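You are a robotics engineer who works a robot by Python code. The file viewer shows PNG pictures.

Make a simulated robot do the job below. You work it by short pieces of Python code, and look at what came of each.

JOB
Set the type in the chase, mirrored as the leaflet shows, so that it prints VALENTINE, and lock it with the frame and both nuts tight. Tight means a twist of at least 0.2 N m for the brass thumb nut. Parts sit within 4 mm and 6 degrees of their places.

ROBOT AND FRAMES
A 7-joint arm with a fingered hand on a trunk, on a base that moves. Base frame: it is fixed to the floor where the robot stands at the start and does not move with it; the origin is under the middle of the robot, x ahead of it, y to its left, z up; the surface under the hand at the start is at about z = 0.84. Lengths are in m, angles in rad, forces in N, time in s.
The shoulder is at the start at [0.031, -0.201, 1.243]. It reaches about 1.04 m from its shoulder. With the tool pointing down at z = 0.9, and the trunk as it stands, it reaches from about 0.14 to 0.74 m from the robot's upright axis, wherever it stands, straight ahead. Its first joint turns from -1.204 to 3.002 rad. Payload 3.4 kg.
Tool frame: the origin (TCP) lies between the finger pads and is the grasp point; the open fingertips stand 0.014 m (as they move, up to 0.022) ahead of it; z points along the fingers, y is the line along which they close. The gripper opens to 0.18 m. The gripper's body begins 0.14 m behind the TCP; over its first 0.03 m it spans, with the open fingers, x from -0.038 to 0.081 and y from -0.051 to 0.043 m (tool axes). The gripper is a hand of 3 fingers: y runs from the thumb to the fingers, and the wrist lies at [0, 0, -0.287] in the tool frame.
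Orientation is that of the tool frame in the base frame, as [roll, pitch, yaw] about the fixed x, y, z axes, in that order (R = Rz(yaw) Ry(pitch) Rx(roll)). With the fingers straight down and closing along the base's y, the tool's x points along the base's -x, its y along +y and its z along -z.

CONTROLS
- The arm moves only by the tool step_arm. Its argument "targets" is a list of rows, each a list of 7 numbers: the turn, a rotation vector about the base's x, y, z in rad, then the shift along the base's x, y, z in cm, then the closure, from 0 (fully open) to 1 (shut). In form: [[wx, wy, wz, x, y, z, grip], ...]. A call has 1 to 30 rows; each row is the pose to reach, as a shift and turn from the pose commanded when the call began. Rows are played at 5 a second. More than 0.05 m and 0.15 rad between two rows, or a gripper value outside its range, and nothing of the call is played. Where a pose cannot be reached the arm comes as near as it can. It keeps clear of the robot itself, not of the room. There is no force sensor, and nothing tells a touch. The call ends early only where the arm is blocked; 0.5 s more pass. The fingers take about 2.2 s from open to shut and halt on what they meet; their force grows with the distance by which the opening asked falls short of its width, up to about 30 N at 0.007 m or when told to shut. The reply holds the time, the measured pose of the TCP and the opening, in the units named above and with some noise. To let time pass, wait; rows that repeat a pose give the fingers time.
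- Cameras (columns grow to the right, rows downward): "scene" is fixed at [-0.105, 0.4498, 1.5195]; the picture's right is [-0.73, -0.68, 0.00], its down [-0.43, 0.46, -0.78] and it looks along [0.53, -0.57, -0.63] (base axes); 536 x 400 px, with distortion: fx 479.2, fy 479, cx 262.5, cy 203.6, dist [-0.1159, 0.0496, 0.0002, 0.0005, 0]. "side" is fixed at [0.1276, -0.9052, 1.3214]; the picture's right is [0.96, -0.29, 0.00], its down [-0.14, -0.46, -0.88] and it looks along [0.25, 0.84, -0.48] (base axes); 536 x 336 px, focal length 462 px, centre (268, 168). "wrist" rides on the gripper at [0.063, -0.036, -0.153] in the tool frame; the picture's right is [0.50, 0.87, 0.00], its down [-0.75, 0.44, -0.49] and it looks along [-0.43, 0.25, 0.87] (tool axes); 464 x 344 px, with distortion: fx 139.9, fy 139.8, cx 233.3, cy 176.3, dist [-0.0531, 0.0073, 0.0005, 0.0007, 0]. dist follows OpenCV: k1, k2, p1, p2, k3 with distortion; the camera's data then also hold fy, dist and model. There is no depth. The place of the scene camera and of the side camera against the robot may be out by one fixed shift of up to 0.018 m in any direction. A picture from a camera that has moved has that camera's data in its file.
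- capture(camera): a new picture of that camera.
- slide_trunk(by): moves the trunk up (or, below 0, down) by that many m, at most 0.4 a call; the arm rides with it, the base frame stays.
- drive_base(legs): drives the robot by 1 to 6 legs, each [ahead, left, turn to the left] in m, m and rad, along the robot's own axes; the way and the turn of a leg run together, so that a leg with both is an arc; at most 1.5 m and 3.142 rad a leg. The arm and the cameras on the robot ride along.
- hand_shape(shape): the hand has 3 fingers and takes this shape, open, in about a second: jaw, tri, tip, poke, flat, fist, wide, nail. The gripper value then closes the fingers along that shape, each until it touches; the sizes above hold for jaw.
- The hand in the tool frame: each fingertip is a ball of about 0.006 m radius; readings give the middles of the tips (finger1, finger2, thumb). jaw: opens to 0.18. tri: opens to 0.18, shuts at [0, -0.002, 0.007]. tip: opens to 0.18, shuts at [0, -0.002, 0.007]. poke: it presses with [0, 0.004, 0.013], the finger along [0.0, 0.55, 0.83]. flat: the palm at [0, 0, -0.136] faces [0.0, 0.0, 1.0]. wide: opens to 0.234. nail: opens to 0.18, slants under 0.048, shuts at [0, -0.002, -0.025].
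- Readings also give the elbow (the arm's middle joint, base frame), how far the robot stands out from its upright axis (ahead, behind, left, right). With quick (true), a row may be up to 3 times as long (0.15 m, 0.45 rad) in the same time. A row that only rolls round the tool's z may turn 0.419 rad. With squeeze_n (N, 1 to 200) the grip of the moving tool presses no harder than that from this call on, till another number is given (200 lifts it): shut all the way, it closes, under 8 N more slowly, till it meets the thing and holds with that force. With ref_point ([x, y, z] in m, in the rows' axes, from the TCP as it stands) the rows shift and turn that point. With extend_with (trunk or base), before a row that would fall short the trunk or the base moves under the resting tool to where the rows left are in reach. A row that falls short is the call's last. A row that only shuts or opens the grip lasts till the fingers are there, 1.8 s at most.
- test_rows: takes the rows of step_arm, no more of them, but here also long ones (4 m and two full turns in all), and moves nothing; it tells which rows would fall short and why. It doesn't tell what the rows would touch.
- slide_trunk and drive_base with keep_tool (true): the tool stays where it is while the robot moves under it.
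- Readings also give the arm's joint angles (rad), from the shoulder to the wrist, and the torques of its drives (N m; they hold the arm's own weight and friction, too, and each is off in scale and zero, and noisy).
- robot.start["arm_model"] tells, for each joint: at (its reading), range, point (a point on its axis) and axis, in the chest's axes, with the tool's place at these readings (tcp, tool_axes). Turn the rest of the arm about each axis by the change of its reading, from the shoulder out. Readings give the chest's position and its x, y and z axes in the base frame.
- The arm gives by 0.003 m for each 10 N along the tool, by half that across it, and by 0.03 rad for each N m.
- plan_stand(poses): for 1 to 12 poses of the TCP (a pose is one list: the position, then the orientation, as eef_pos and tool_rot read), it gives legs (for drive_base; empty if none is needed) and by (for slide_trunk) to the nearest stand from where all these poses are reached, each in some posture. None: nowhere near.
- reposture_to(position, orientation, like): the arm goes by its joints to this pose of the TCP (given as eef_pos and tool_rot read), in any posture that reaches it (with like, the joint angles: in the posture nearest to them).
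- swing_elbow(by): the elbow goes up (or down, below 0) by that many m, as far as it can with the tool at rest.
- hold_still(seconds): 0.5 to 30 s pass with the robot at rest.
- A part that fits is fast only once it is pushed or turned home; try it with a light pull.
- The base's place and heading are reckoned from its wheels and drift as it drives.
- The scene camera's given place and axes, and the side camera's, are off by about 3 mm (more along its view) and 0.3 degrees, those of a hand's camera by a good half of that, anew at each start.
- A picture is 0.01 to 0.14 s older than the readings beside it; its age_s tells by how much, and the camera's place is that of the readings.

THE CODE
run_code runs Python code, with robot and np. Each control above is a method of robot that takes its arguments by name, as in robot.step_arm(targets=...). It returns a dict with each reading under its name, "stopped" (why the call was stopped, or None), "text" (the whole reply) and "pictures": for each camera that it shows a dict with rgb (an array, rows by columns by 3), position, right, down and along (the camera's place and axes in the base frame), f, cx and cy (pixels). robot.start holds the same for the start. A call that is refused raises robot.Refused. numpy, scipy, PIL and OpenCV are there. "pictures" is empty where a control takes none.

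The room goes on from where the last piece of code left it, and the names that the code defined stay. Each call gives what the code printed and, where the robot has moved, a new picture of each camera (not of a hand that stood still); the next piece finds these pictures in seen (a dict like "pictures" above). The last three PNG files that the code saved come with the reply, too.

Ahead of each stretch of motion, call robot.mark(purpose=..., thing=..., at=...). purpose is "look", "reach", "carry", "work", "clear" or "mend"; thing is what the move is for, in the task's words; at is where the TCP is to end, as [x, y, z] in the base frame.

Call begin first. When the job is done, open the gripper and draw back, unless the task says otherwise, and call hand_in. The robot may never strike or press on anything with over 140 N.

Request:
begin()

```text
The code runs in /workdir/runs/start0.
time_s: 0.0
eef_pos: [0.4883, -0.1924, 1.1259]
tool_rot: [3.142, 0.001, 3.141]
width: 0.1798
shape: jaw
fingertips: [[0.0827, 0.0482, 0.0072], [-0.0831, 0.0486, 0.0065], [-0.0008, -0.0958, 0.0064]]
joint angles: [1.627, 0.817, -1.138, 1.71, -1.494, 2.012, 2.484]
joint torques: [19.71, 0.39, 8.08, 0.13, 0.54, 0.07, -0.12]
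elbow: [0.3139, -0.4618, 1.2636]
trunk travel left (down, up): [-0.35, 0.192]
robot x, y, heading: [0.0033, -0.0033, 0.0]
stands out: [0.597, 0.256, 0.238, 0.55]
chest position: [0.0155, -0.0056, 1.2433]
chest axes: [[0.9992, 0.0002, -0.0394], [0.0, 1.0, 0.0044], [0.0394, -0.0044, 0.9992]]
at 0 s; pictures: scene, wrist, side
```

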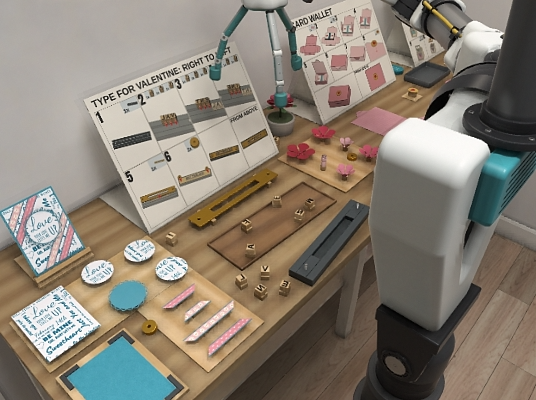

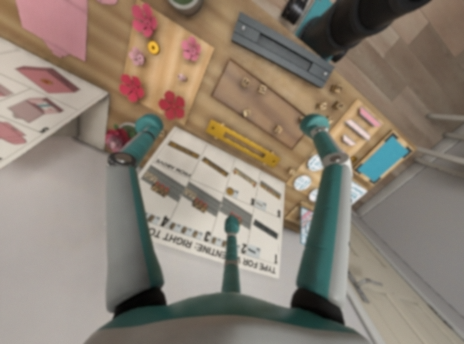

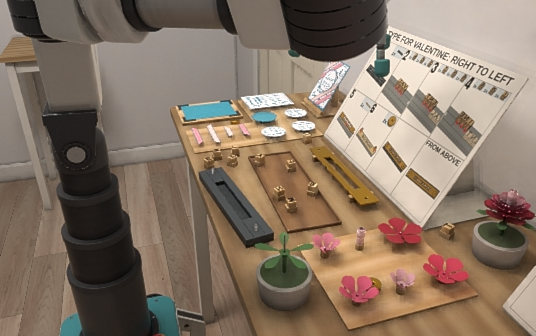

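```python
from PIL import Image
import cv2, os
print(os.getcwd())
print(robot.start.keys())
print(robot.start['arm_model'])
for k,v in robot.start['pictures'].items():
    print(k,{a:b for a,b in v.items() if a!='rgb'})
P=robot.start['pictures']
def crop(img,box,s,name):
    im=Image.fromarray(img).crop(box); im=im.resize((im.width*s,im.height*s),Image.BICUBIC); im.save(name)
crop(P['scene']['rgb'],(70,30,300,240),5,'a.png')
crop(P['scene']['rgb'],(130,160,380,350),5,'b.png')
crop(P['side']['rgb'],(180,20,536,270),4,'c.png')
```

```text
/workdir/runs/start0
dict_keys(['stopped', 'text', 'time_s', 'eef_pos', 'tool_rot', 'width', 'shape', 'fingertips', 'joint angles', 'joint torques', 'elbow', 'trunk travel left (down, up)', 'robot x, y, heading', 'stands out', 'chest position', 'chest axes', 'pictures', 'arm_model'])
{'at': [1.62734, 0.81647, -1.13813, 1.70972, -1.49418, 2.01306, 2.48325], 'range': [[-1.15192, 2.96706], [-0.40143, 2.56563], [-2.56563, 2.56563], [0.03491, 2.51327], [-2.86234, 2.86234], [-2.00713, 2.00713], [-3.00197, 3.00197]], 'point': [[0.0161, -0.1206, 0.001], [0.0161, -0.1955, 0.0014], [0.095, -0.2796, 0.0064], [0.2995, -0.4558, 0.0329], [0.3848, -0.3946, 0.0869], [0.4615, -0.1804, 0.1918], [0.4638, -0.1809, 0.1368]], 'axis': [[-0.0002, -1.0, 0.0044], [0.0596, -0.0044, -0.9982], [0.6835, -0.7287, 0.044], [-0.3592, -0.2832, 0.8893], [0.5347, 0.7185, 0.4447], [-0.7902, 0.6117, -0.0382], [0.0418, -0.0084, -0.9991]], 'slides': [False, False, False, False, False, False, False], 'tcp': [0.4735, -0.1828, -0.0952], 'tool_axes': [[-0.9991, -0.0001, -0.0418], [0.0002, 1.0, -0.0084], [0.0418, -0.0084, -0.9991]]}
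scene {'position': array([-0.105 ,  0.4498,  1.5195]), 'right': array([-0.7333, -0.6799,  0.    ]), 'down': array([-0.4261,  0.4595, -0.7793]), 'along': array([ 0.5299, -0.5715, -0.6266]), 'f': 479.2, 'cx': 262.5, 'cy': 203.6, 'fy': 479.0, 'dist': array([-0.1159,  0.0496,  0.0002,  0.0005,  0.    ]), 'model': 'radial', 'age_s': 0.096}
wrist {'position': array([ 0.4266, -0.2294,  1.2791]), 'right': array([-5.002e-01,  8.659e-01,  7.000e-04]), 'down': array([0.7542, 0.4353, 0.4916]), 'along': array([ 0.4253,  0.2464, -0.8709]), 'f': 139.9, 'cx': 233.3, 'cy': 176.3, 'fy': 139.8, 'dist': array([-0.0531,  0.0073,  0.0005,  0.0007,  0.    ]), 'model': 'radial', 'age_s': 0.037}
side {'position': array([ 0.1276, -0.9052,  1.3214]), 'right': array([ 0.9571, -0.2896,  0.    ]), 'down': array([-0.1383, -0.4571, -0.8786]), 'along': array([ 0.2545,  0.8409, -0.4776]), 'f': 461.6, 'cx': 268.0, 'cy': 168.0, 'age_s': 0.103}
at 0 s; pictures: a.png, b.png, c.png
```

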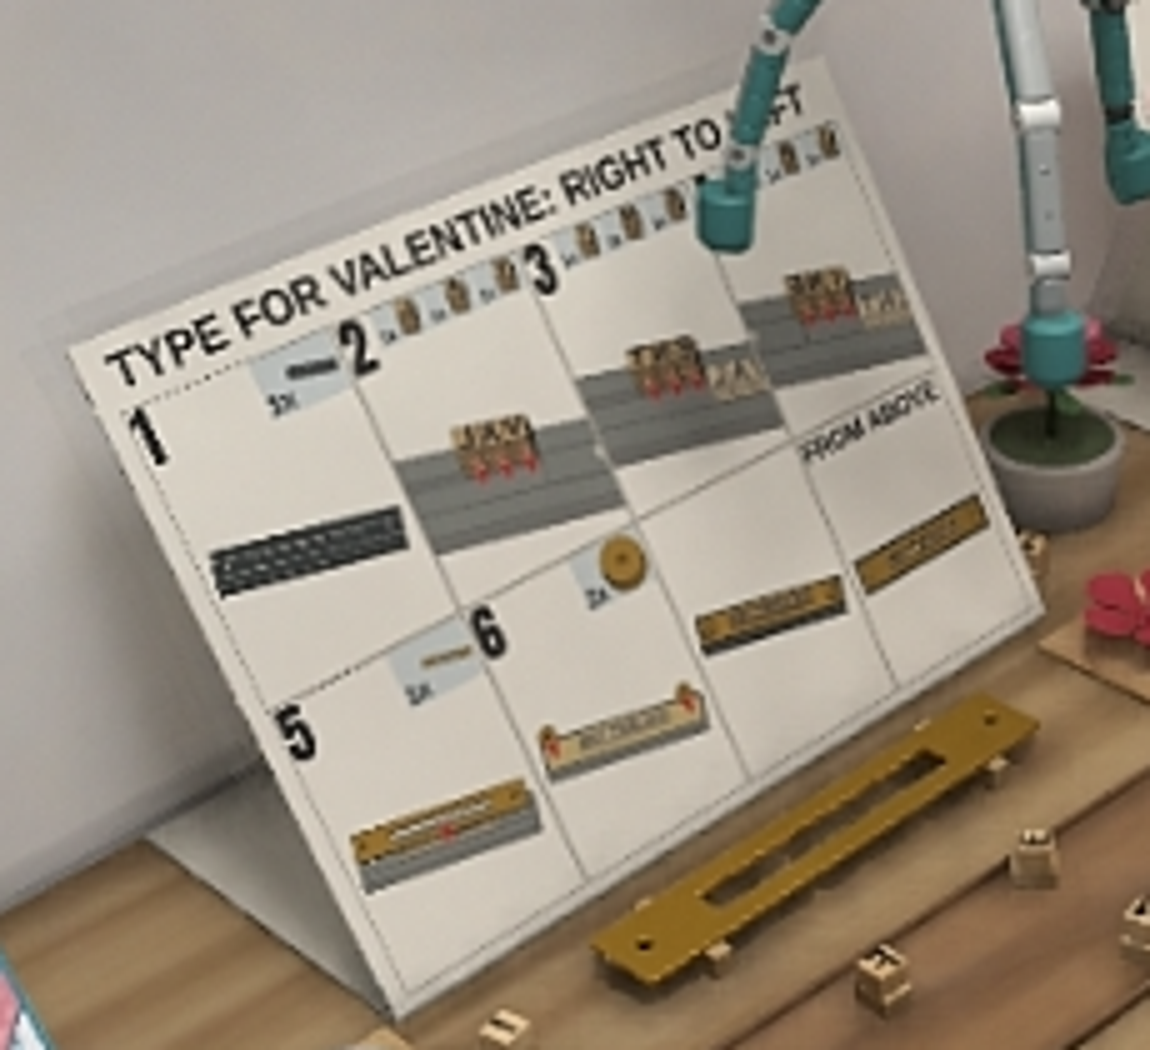

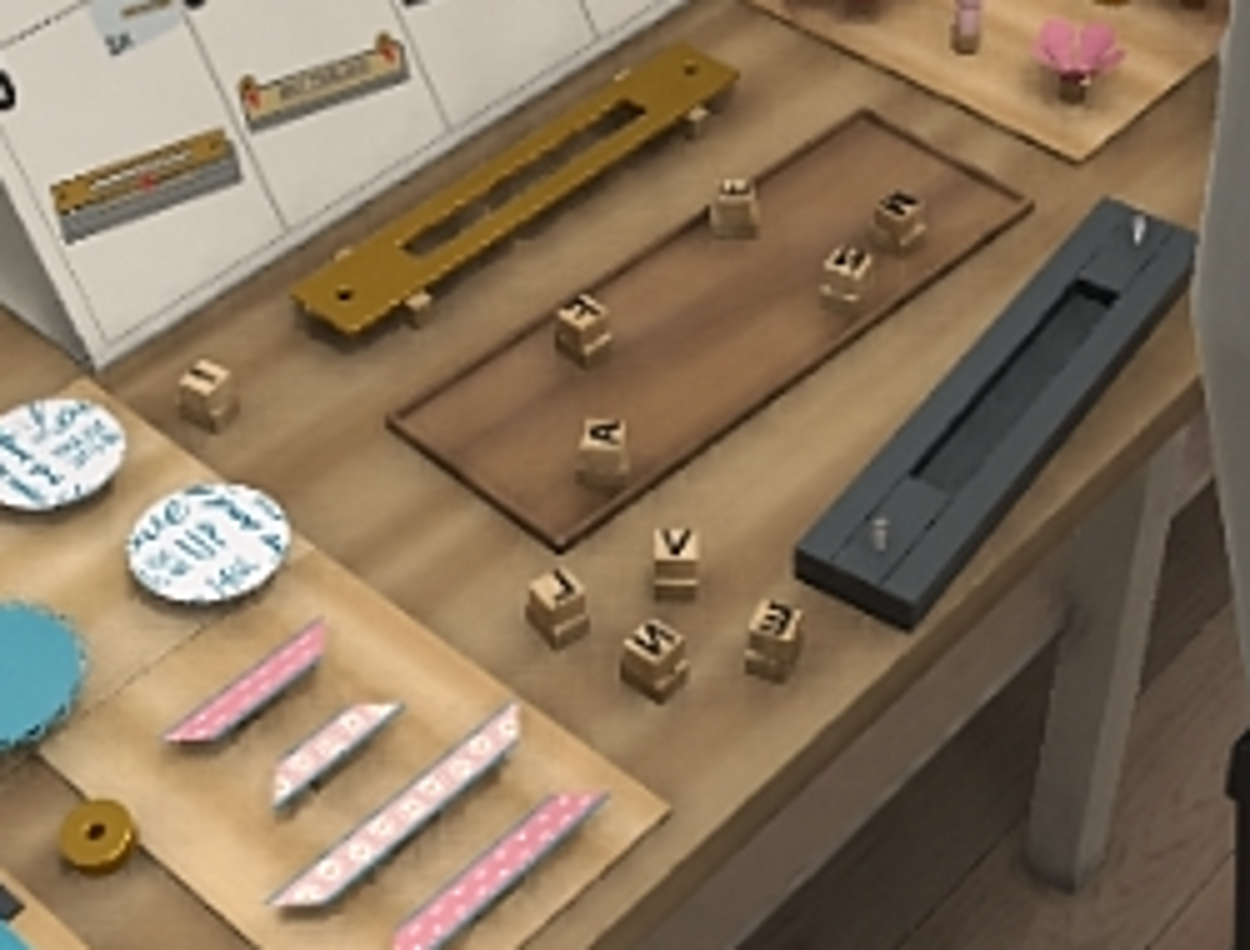

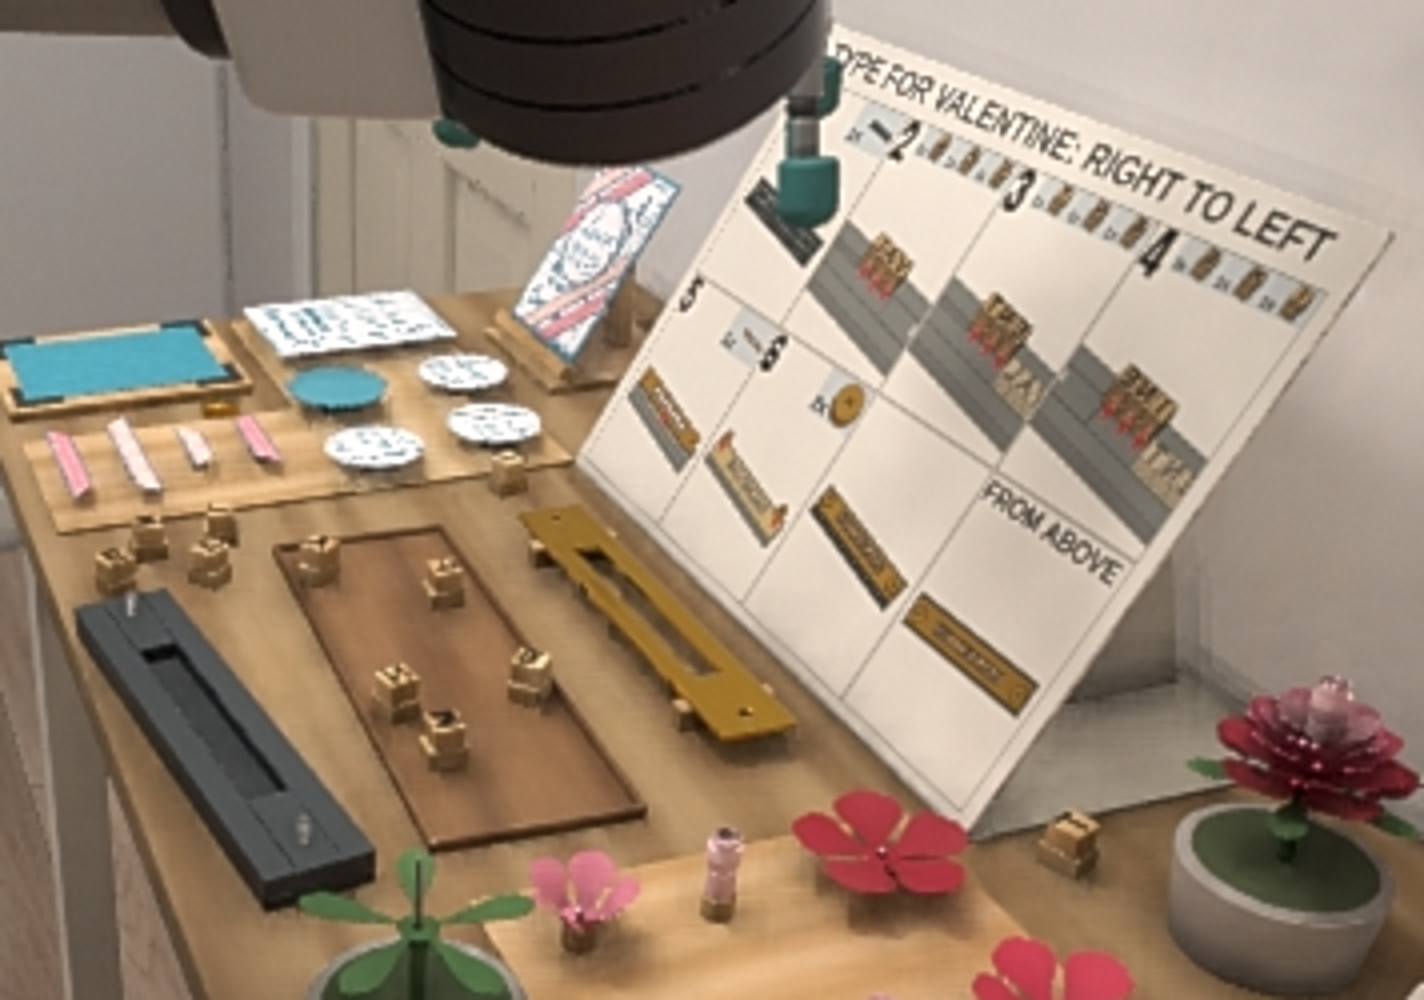

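```python
r=robot.capture(camera='scene')
print(r.keys()); print(r['text'])
def avg(cam,n=12):
    ims=[];
    for i in range(n):
        r=robot.capture(camera=cam); p=r['pictures'][cam]; ims.append(p['rgb'].astype(np.float32))
    p=dict(p); p['rgb']=np.mean(ims,0); p['std']=np.std(ims,0).mean(); p['r']=r
    return p
S0=avg('scene',16); D0=avg('side',16); W0=avg('wrist',16)
print(S0['std'],D0['std'],W0['std'], W0['r']['time_s'])
def crop(img,box,s,name=None,gain=1.0,grid=False):
    a=np.clip(np.asarray(img,dtype=np.float32)*gain,0,255).astype(np.uint8)
    im=Image.fromarray(a).crop(box); im=im.resize((int(im.width*s),int(im.height*s)),Image.LANCZOS)
    if name: im.save(name)
    return im
crop(S0['rgb'],(220,185,330,305),10,'a.png',1.3)
crop(S0['rgb'],(100,70,290,220),7,'b.png',1.1)
crop(D0['rgb'],(360,40,536,240),6,'c.png')
```

```text
dict_keys(['stopped', 'text', 'taken', 'pictures'])
taken
Traceback (most recent call last):
  File "code2", line 11, in <module>
    print(S0['std'],D0['std'],W0['std'], W0['r']['time_s'])
                                         ~~~~~~~^^^^^^^^^^
KeyError: 'time_s'
at 0 s; pictures: none, as the robot has not moved
```

```python
print(S0['std'],D0['std'],W0['std'])
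def crop(img,box,s,name=None,gain=1.0,grid=False):
    a=np.clip(np.asarray(img,dtype=np.float32)*gain,0,255).astype(np.uint8)
    im=Image.fromarray(a).crop(box); im=im.resize((int(im.width*s),int(im.height*s)),Image.LANCZOS)
    if name: im.save(name)
    return im
crop(S0['rgb'],(220,185,330,305),10,'a.png',1.3)
crop(S0['rgb'],(100,70,290,220),7,'b.png',1.1)
crop(D0['rgb'],(360,40,536,240),6,'c.png')
```

```text
0.7289157 0.7395264 5.241179
at 0 s; pictures: a.png, b.png, c.png
```

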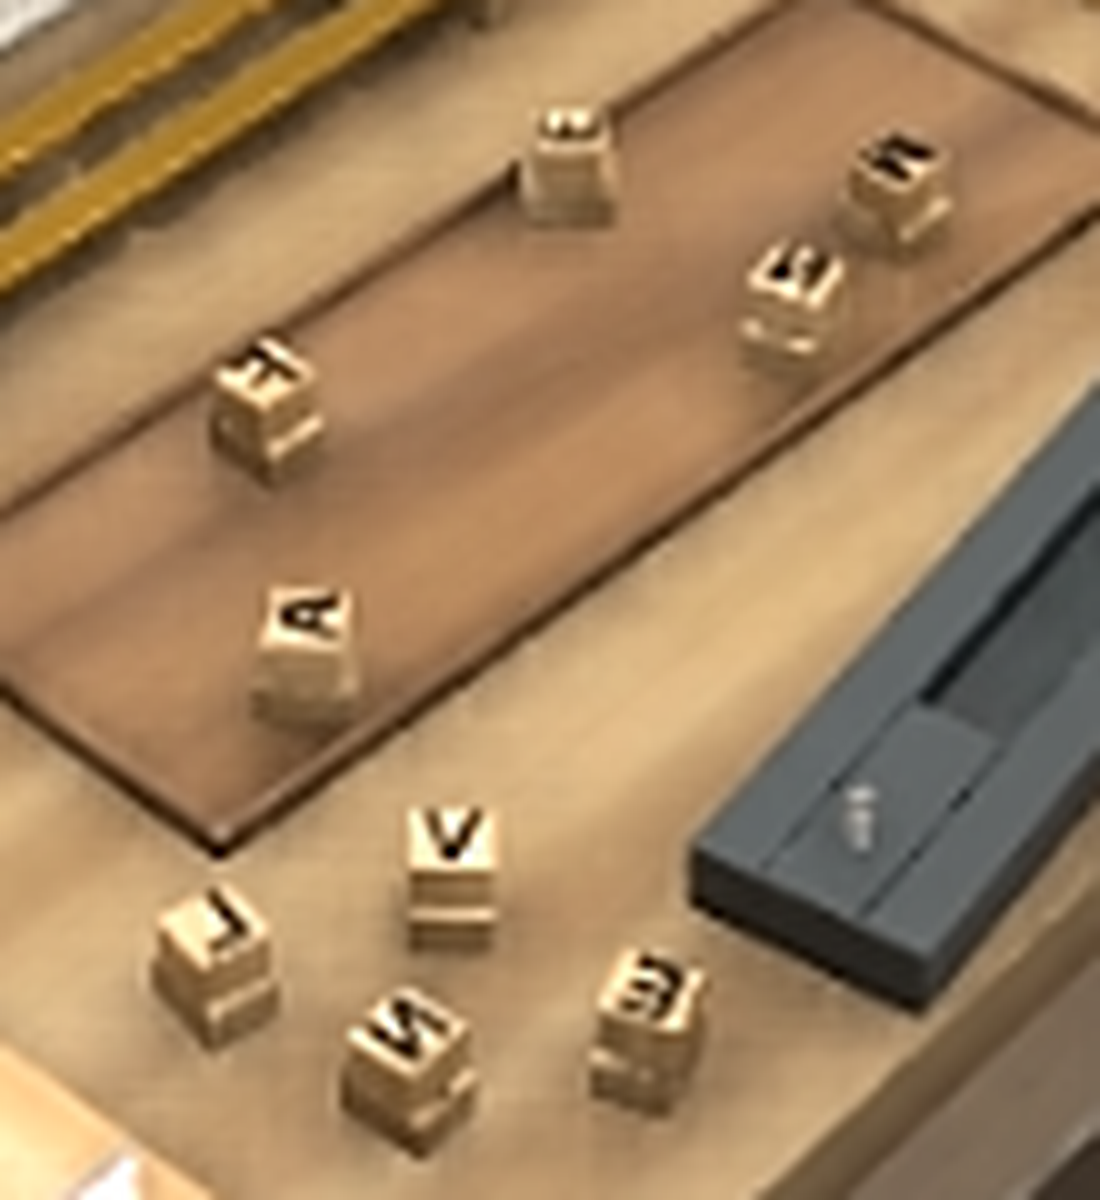

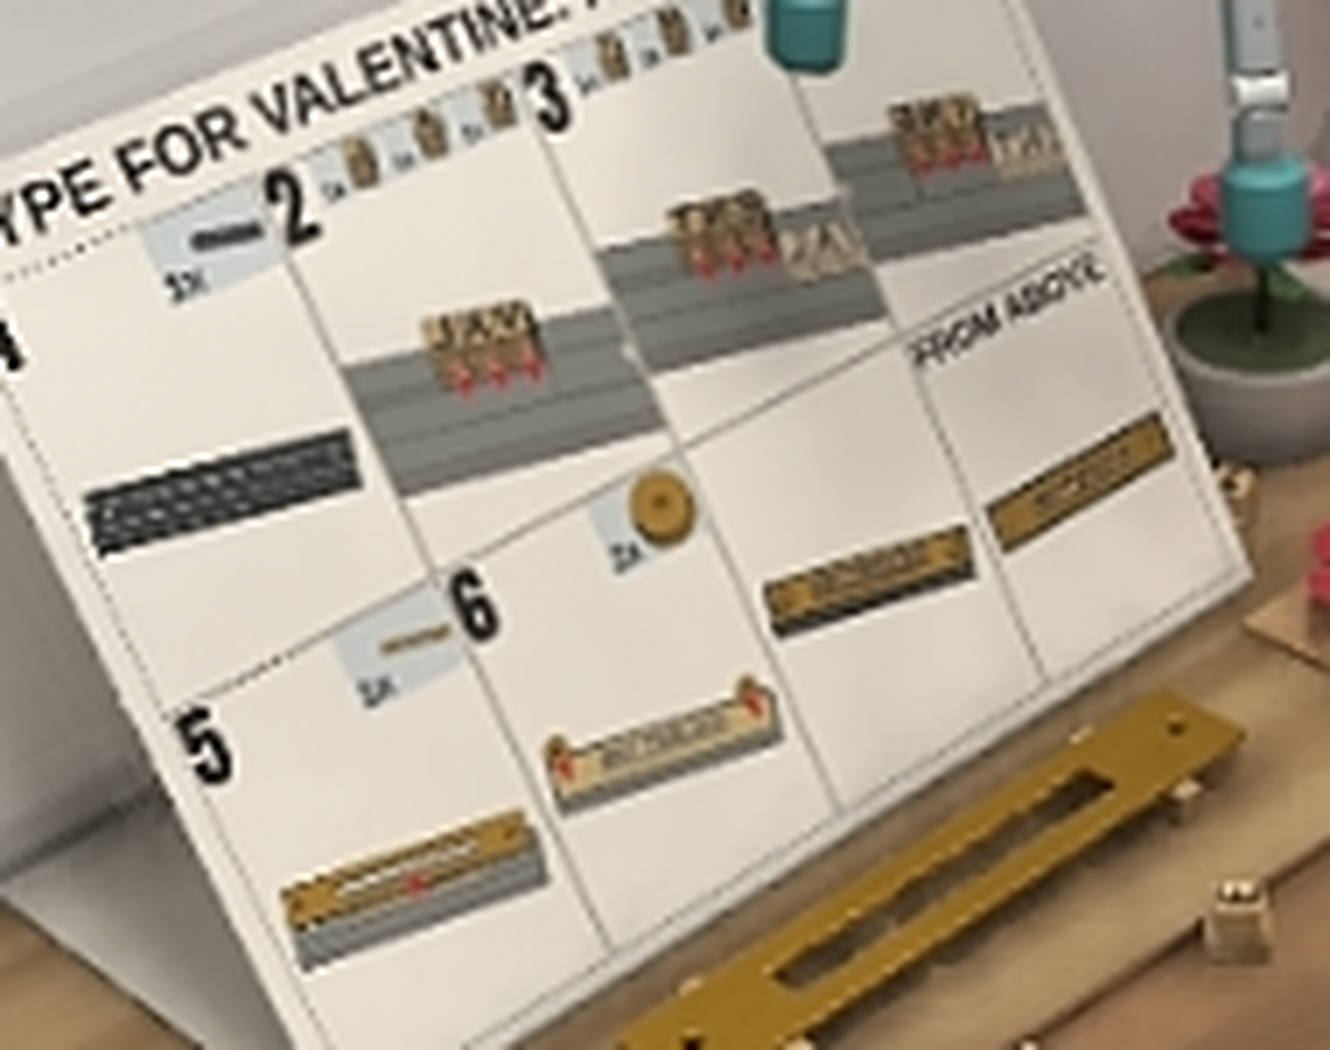

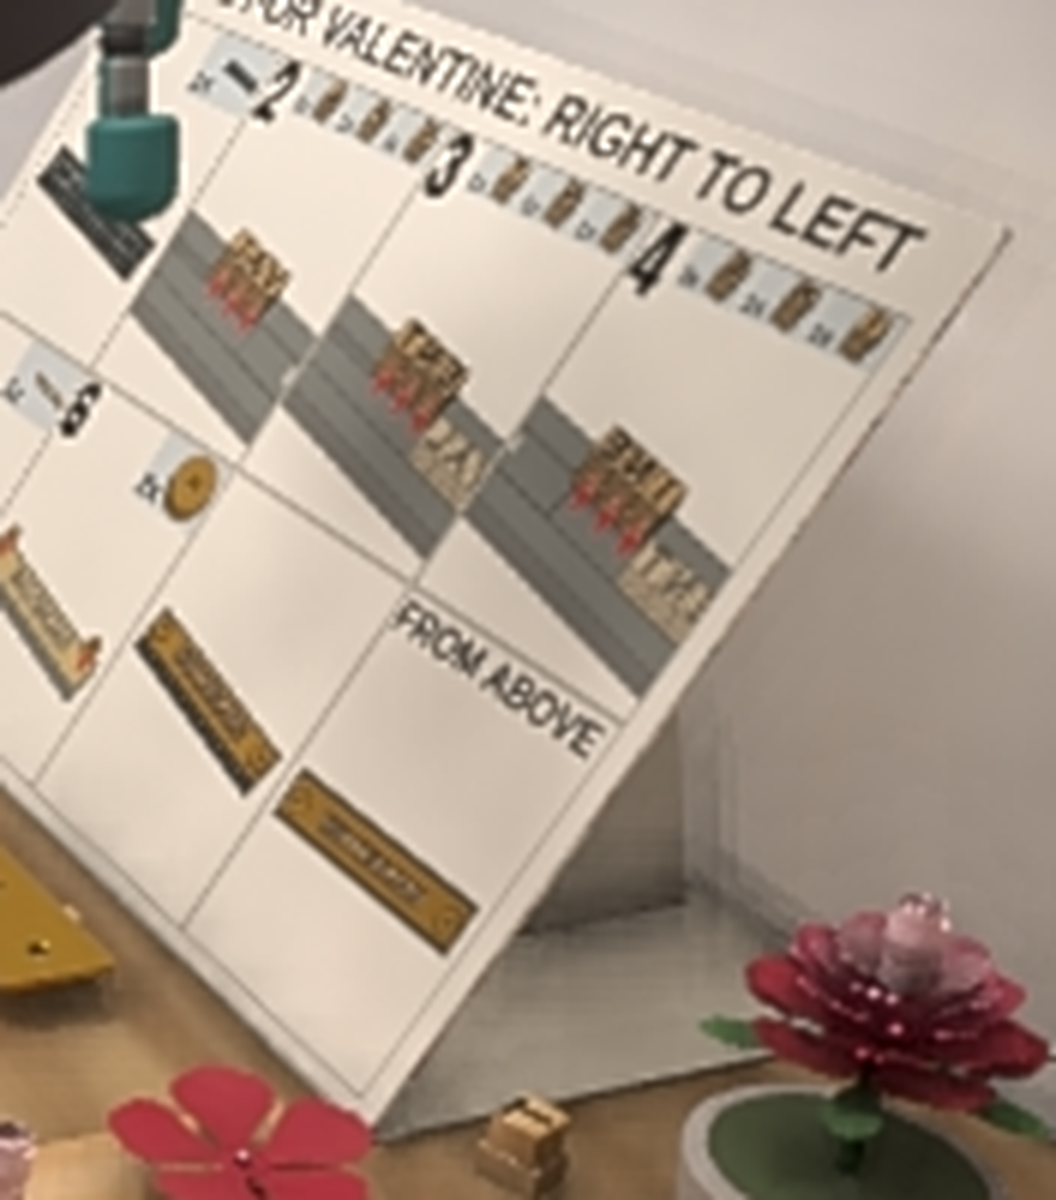

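```python
from scipy.spatial.transform import Rotation as Rot
from scipy.optimize import least_squares
from PIL import ImageDraw
np.set_printoptions(precision=4,suppress=True,linewidth=150)
def camR(c):
    M=np.array([c['right'],c['down'],c['along']],float)
    u,s,vt=np.linalg.svd(M); return u@vt
def proj(c,X):
    X=np.asarray(X,float); q=(X-c['position'])@camR(c).T
    x=q[...,0]/q[...,2]; y=q[...,1]/q[...,2]
    d=c.get('dist',None)
    if d is not None:
        k1,k2,p1,p2,k3=d; r2=x*x+y*y; f=1+k1*r2+k2*r2**2+k3*r2**3
        x,y=x*f+2*p1*x*y+p2*(r2+2*x*x), y*f+p1*(r2+2*y*y)+2*p2*x*y
    return np.stack([c['f']*x+c['cx'],c.get('fy',c['f'])*y+c['cy']],-1)
def ray(c,uv):
    x0=(uv[0]-c['cx'])/c['f']; y0=(uv[1]-c['cy'])/c.get('fy',c['f']); x,y=x0,y0
    d=c.get('dist',None)
    if d is not None:
        k1,k2,p1,p2,k3=d
        for i in range(40):
            r2=x*x+y*y; f=1+k1*r2+k2*r2**2+k3*r2**3
            x,y=(x0-2*p1*x*y-p2*(r2+2*x*x))/f,(y0-p1*(r2+2*y*y)-2*p2*x*y)/f
    v=camR(c).T@np.array([x,y,1]); return v/np.linalg.norm(v)
def onz(c,uv,z):
    v=ray(c,uv); return c['position']+v*(z-c['position'][2])/v[2]
def tri(obs):
    A=np.zeros((3,3));b=np.zeros(3)
    for c,uv in obs:
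        v=ray(c,uv);M=np.eye(3)-np.outer(v,v);A+=M;b+=M@c['position']
    X=np.linalg.solve(A,b)
    return X,[np.round(proj(c,X)-uv,2) for c,uv in obs]
def ortho(c,xr,yr,z,res,gain=1.0,grid=0.05,name=None):
    # up = +x, left = +y
    xs=np.arange(xr[1],xr[0],-res); ys=np.arange(yr[1],yr[0],-res)
    X=np.stack([*np.meshgrid(xs,ys,indexing='ij'),np.full((len(xs),len(ys)),z)],-1)
    uv=proj(c,X).astype(np.float32)
    im=cv2.remap(np.asarray(c['rgb'],np.float32),uv[...,0],uv[...,1],cv2.INTER_CUBIC)
    im=Image.fromarray(np.clip(im*gain,0,255).astype(np.uint8))
    if grid:
        d=ImageDraw.Draw(im)
        for x in np.arange(np.ceil(xr[0]/grid)*grid,xr[1],grid):
            r=(xr[1]-x)/res; d.line([(0,r),(12,r)],fill=(0,0,255)); d.text((14,r-5),'%.3f'%x,fill=(0,0,255))
            for y in np.arange(np.ceil(yr[0]/grid)*grid,yr[1],grid):
                cc=(yr[1]-y)/res; d.line([(cc-3,r),(cc+3,r)],fill=(0,0,255)); d.line([(cc,r-3),(cc,r+3)],fill=(0,0,255))
        for y in np.arange(np.ceil(yr[0]/grid)*grid,yr[1],grid):
            cc=(yr[1]-y)/res; d.text((cc-15,2),'%.3f'%y,fill=(0,0,255))
    if name: im.save(name)
    return im
ortho(S0,(0.2,0.75),(-0.55,0.35),0.86,0.0006,1.2,name='a.png')
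ortho(D0,(0.2,0.75),(-0.55,0.35),0.86,0.0006,1.1,name='b.png')
ortho(W0,(0.2,0.75),(-0.55,0.35),0.86,0.0006,1.1,name='c.png')
```

```text
at 0 s; pictures: a.png, b.png, c.png
```

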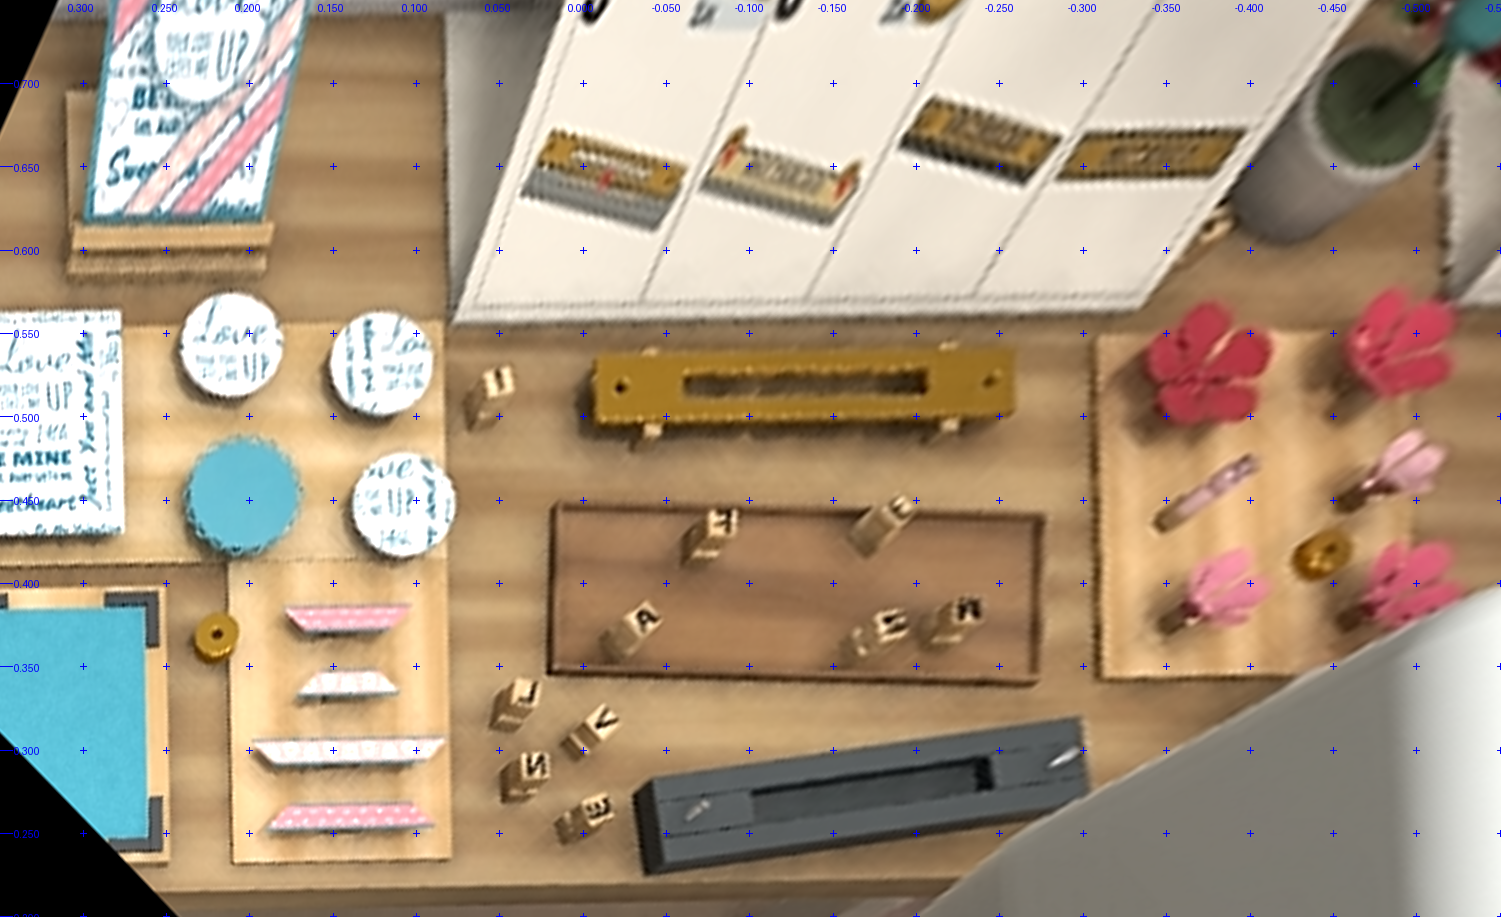

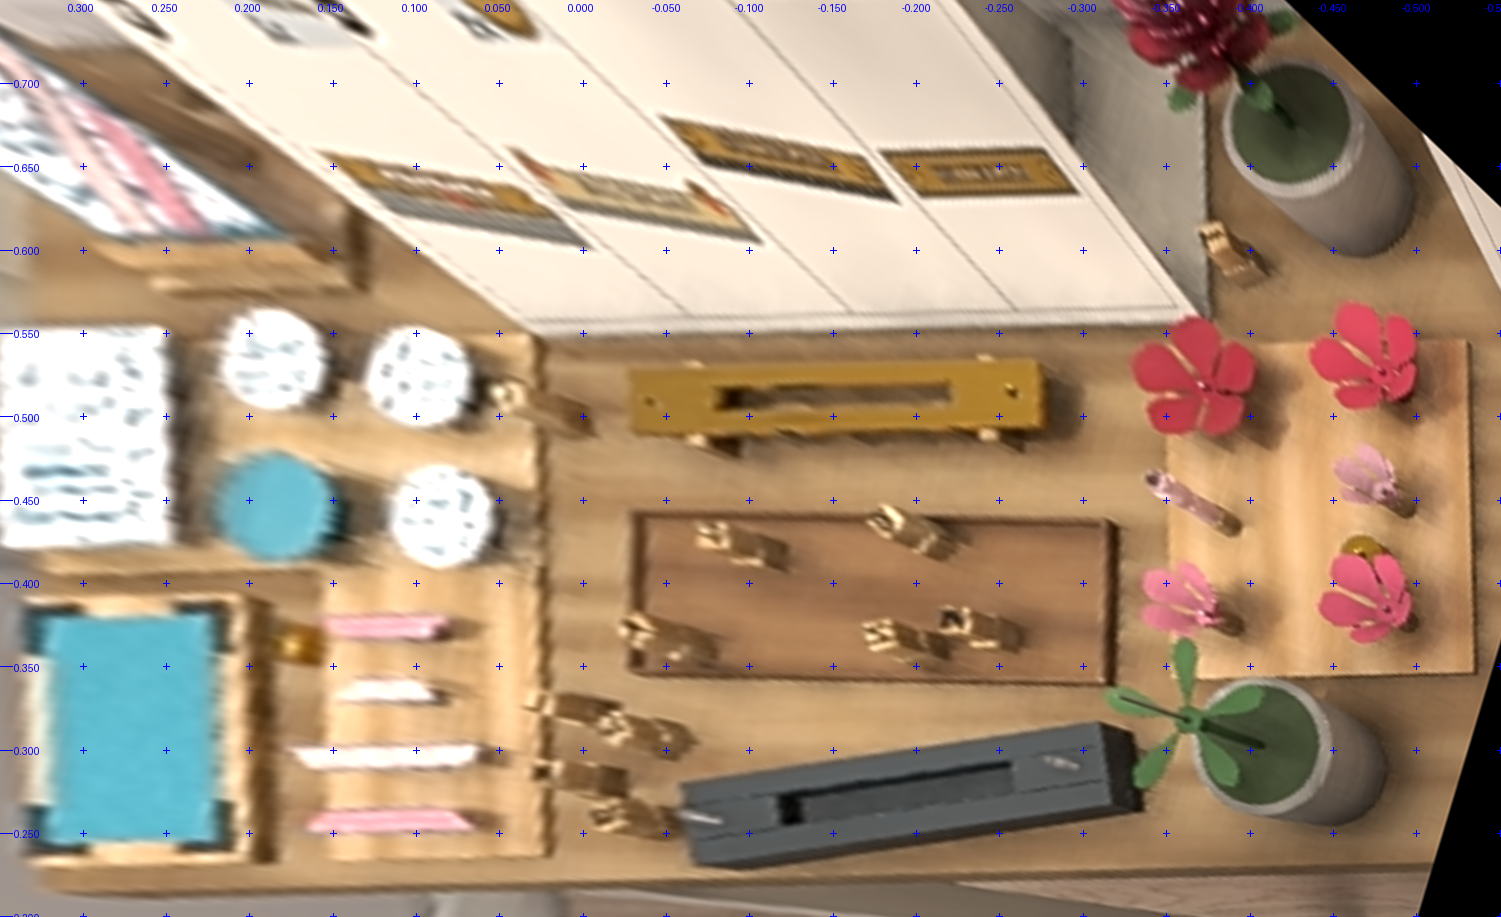

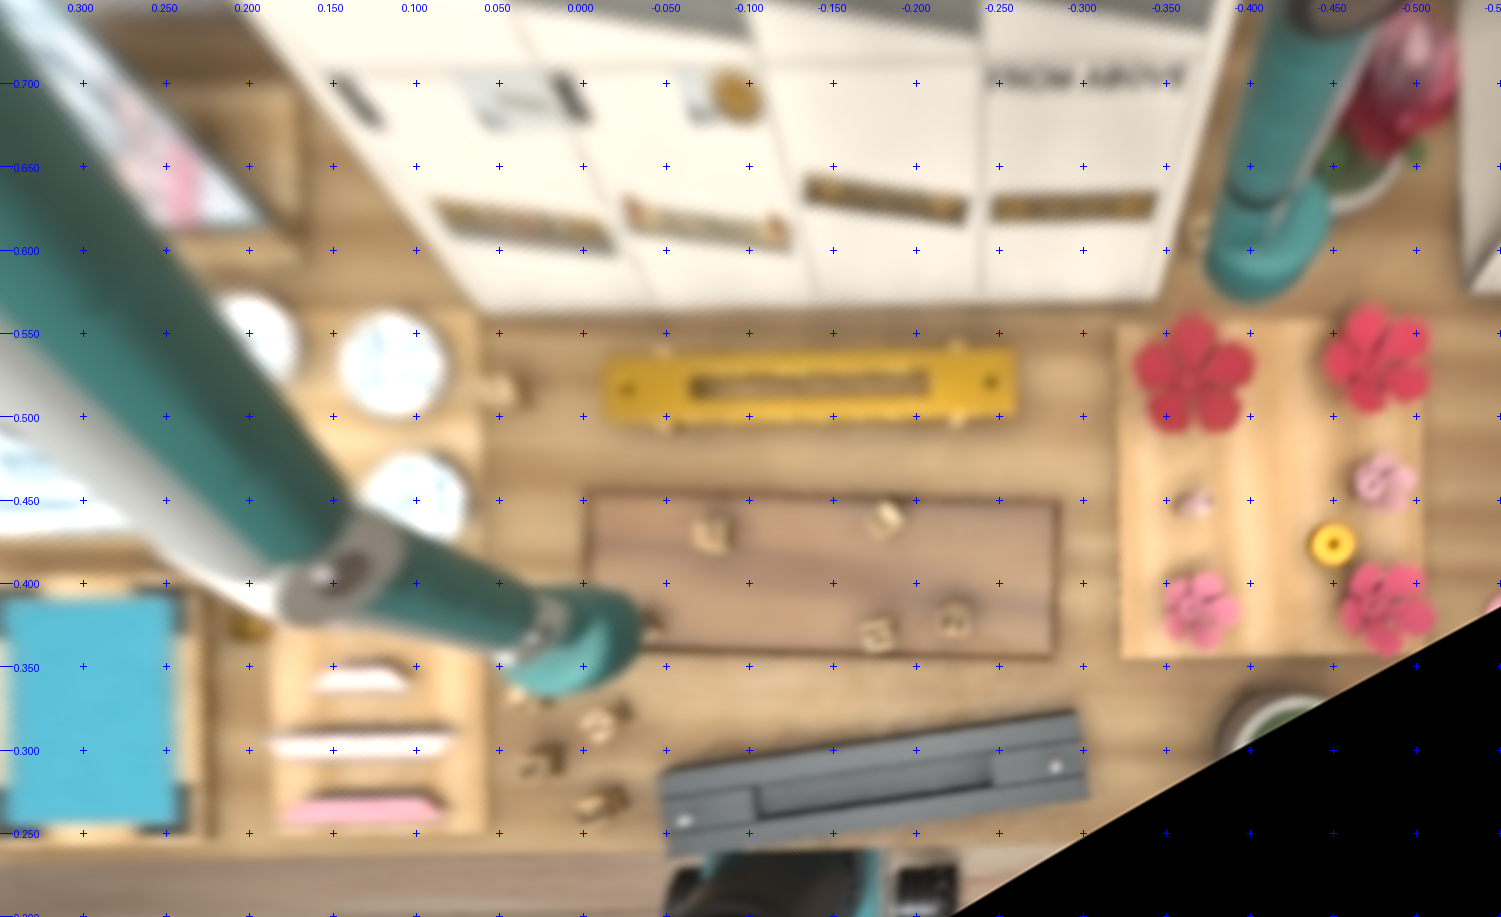

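```python
approx={'I':(0.522,0.052),'p1':(0.436,-0.084),'p2':(0.446,-0.19),'A':(0.38,-0.039),'p3':(0.374,-0.184),'p4':(0.384,-0.231),'L':(0.334,0.036),'V':(0.319,-0.011),'N':(0.291,0.029),'E':(0.265,-0.009),'p5':(0.613,-0.379)}
def sheet(ims,cols,name,labels=None):
    w=max(i.width for i in ims);h=max(i.height for i in ims);rows=(len(ims)+cols-1)//cols
    S=Image.new('RGB',(cols*(w+4),rows*(h+4)),(255,255,255))
    for k,i in enumerate(ims):
        i=i.copy()
        if labels: ImageDraw.Draw(i).text((3,3),labels[k],fill=(0,0,255))
        S.paste(i,((k%cols)*(w+4),(k//cols)*(h+4)))
    S.save(name)
ims=[ortho(S0,(x-.016,x+.016),(y-.016,y+.016),0.86,0.0001,1.25,grid=None) for k,(x,y) in approx.items()]
sheet(ims,4,'a.png',list(approx))
ims=[]
for k,(x,y) in approx.items():
    u,v=proj(S0,[x,y,0.86]).round().astype(int)
    ims.append(crop(S0['rgb'],(u-10,v-7,u+10,v+16),16,gain=1.25))
sheet(ims,4,'b.png',list(approx))
ims=[]
for k,(x,y) in approx.items():
    u,v=proj(D0,[x-0.007,y,0.86]).round().astype(int)
    ims.append(crop(D0['rgb'],(u-11,v-8,u+11,v+18),15,gain=1.25))
sheet(ims,4,'c.png',list(approx))
```

```text
at 0 s; pictures: a.png, b.png, c.png
```

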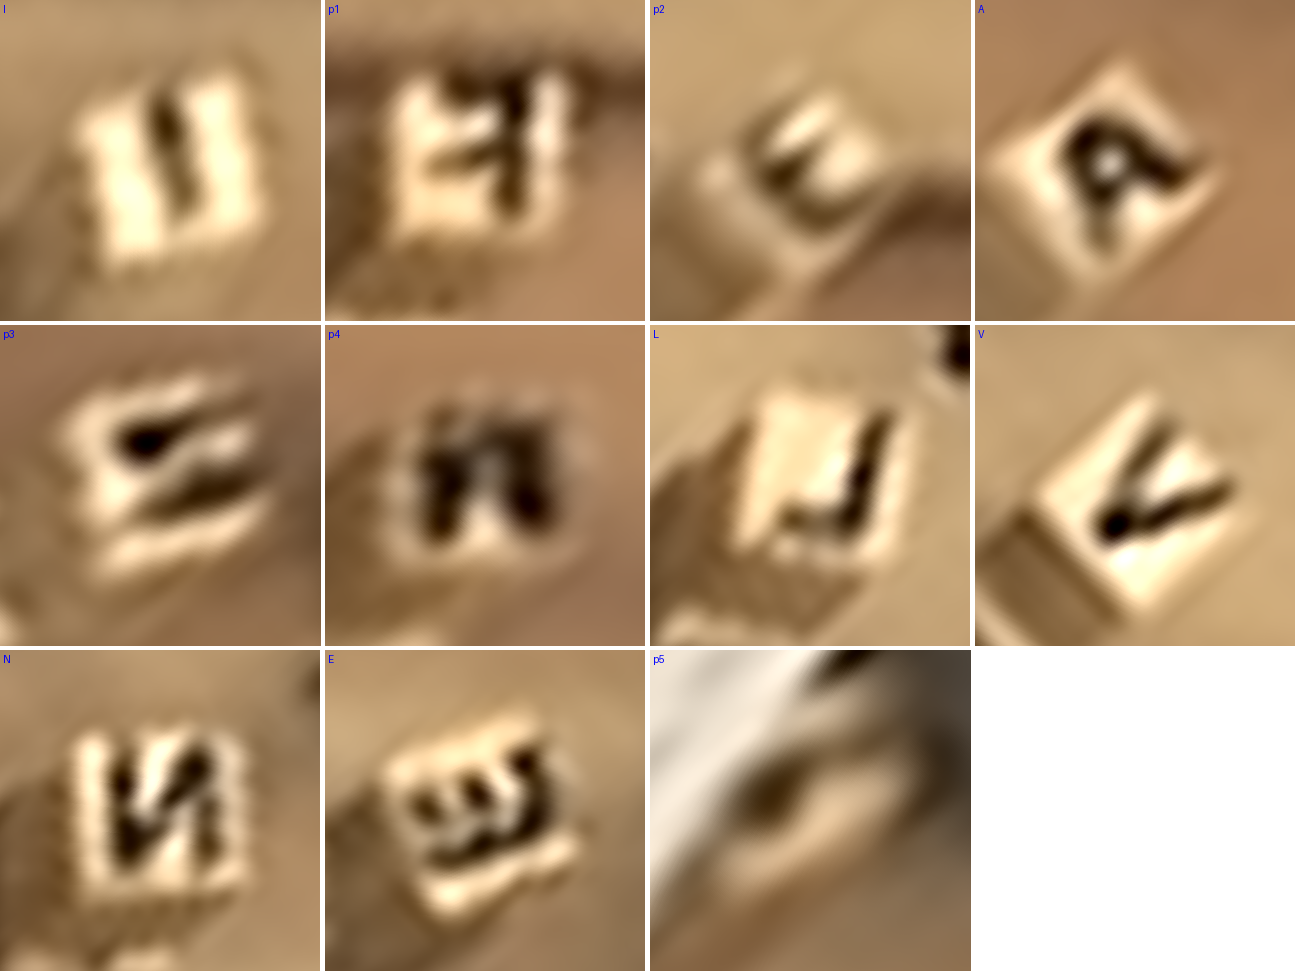

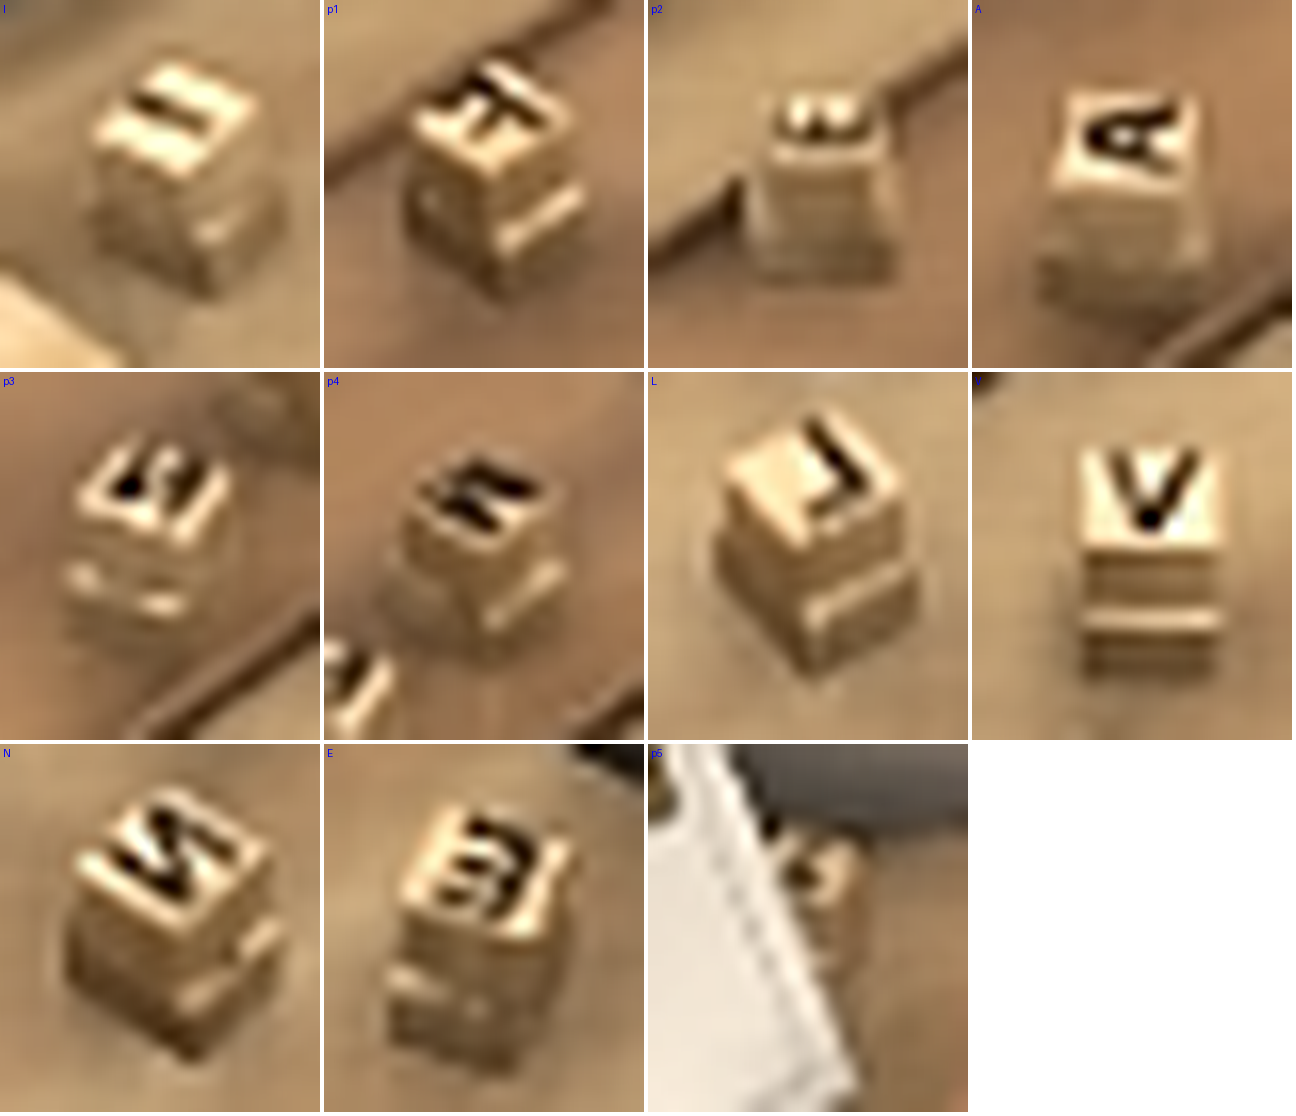

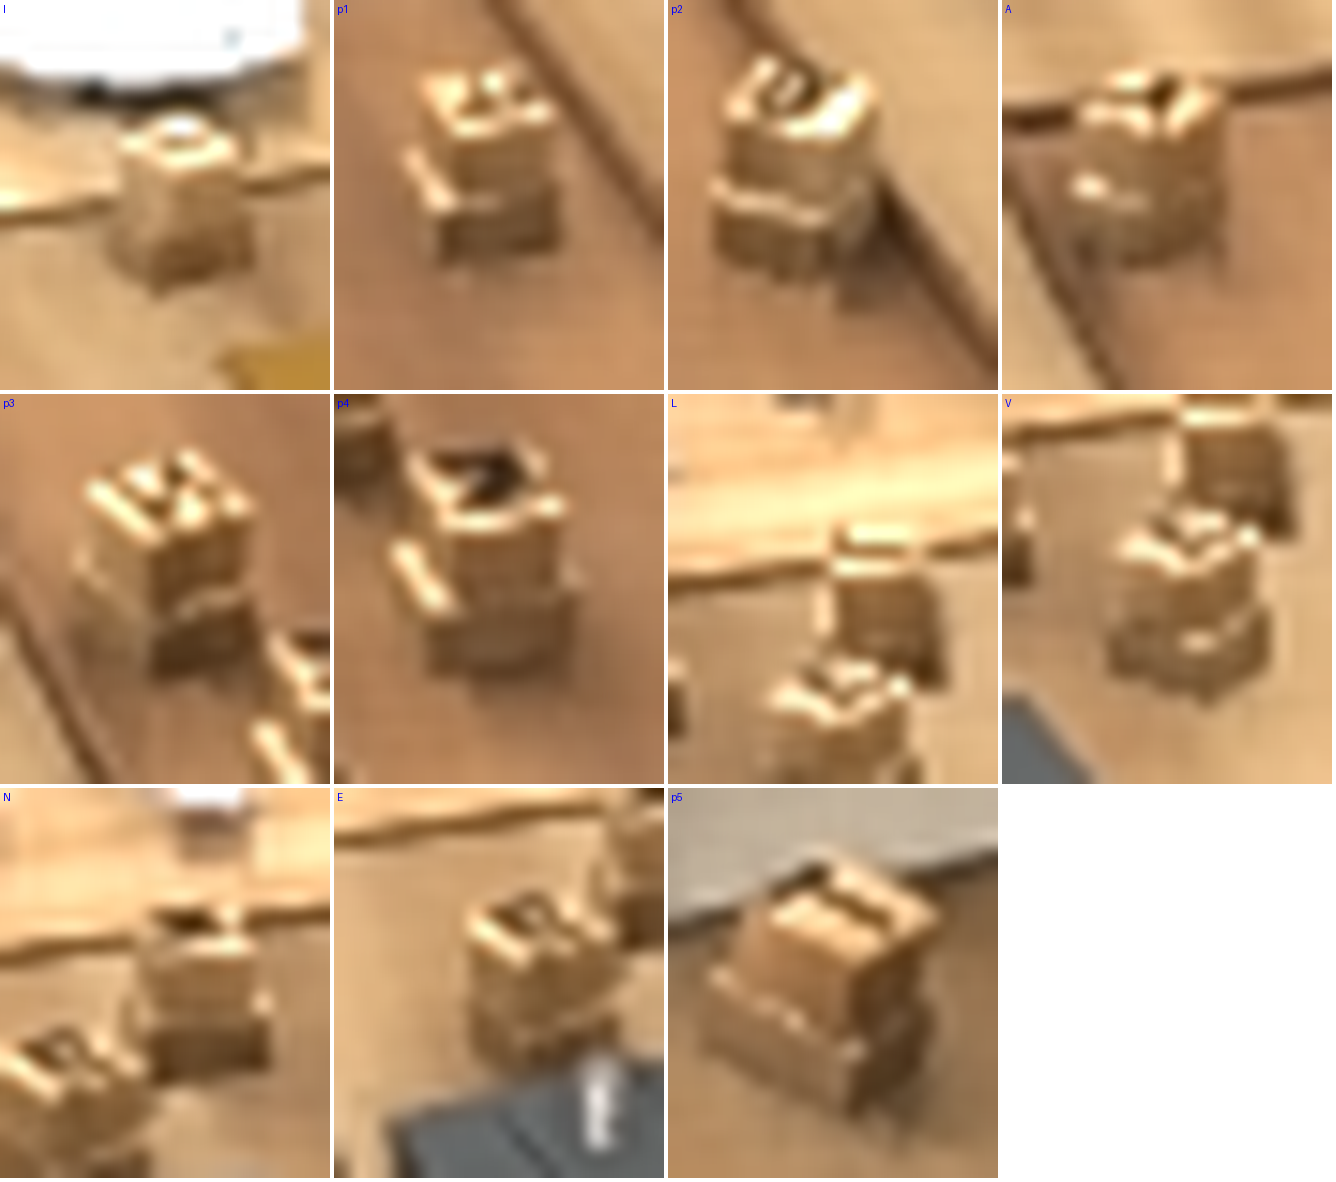

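```python
st=robot.start
def Rm(r): return Rot.from_euler('xyz',r['tool_rot']).as_matrix()
tips=np.array(st['eef_pos'])+np.array(st['fingertips'])@Rm(st).T
print(tips)
def cropm(c,box,s,pts=None,gain=1.0,name=None,lines=None,ticks=10):
    a=np.clip(np.asarray(c['rgb'],np.float32)*gain,0,255).astype(np.uint8)
    im=Image.fromarray(a).crop(box); im=im.resize((int(im.width*s),int(im.height*s)),Image.BICUBIC)
    d=ImageDraw.Draw(im)
    f=lambda uv:((uv[0]-box[0]+.5)*s,(uv[1]-box[1]+.5)*s)
    if ticks:
        for u in range((box[0]//ticks+1)*ticks,box[2],ticks):
            x=f((u,0))[0]; d.line([(x,0),(x,6)],fill=(0,0,255)); d.text((x-8,7),str(u),fill=(0,0,255))
        for v in range((box[1]//ticks+1)*ticks,box[3],ticks):
            y=f((0,v))[1]; d.line([(0,y),(6,y)],fill=(0,0,255)); d.text((8,y-5),str(v),fill=(0,0,255))
    if pts is not None:
        for p in pts:
            x,y=f(proj(c,p)); d.ellipse([x-2,y-2,x+2,y+2],fill=(255,0,0))
    if lines is not None:
        for L in lines:
            d.line([f(q) for q in proj(c,np.array(L))],fill=(0,255,0))
    if name: im.save(name)
    return im
cropm(S0,(190,0,330,130),8,tips,name='a.png')
cropm(D0,(270,0,410,100),8,tips,name='b.png')
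cropm(W0,(90,90,370,344),4,tips,name='c.png',ticks=20)
for c in (S0,D0,W0): print(proj(c,tips))
```

```text
[[ 0.4056 -0.1442  1.1186]
 [ 0.5714 -0.1439  1.1195]
 [ 0.489  -0.2882  1.1195]]
[[278.7812 105.0771]
 [216.2522  78.8628]
 [294.3322  68.7977]]
[[294.1148  49.0191]
 [378.9929  41.9584]
 [377.1607  67.0428]]
[[309.1896 124.4776]
 [234.2612 218.994 ]
 [158.8906 124.8471]]
at 0 s; pictures: a.png, b.png, c.png
```

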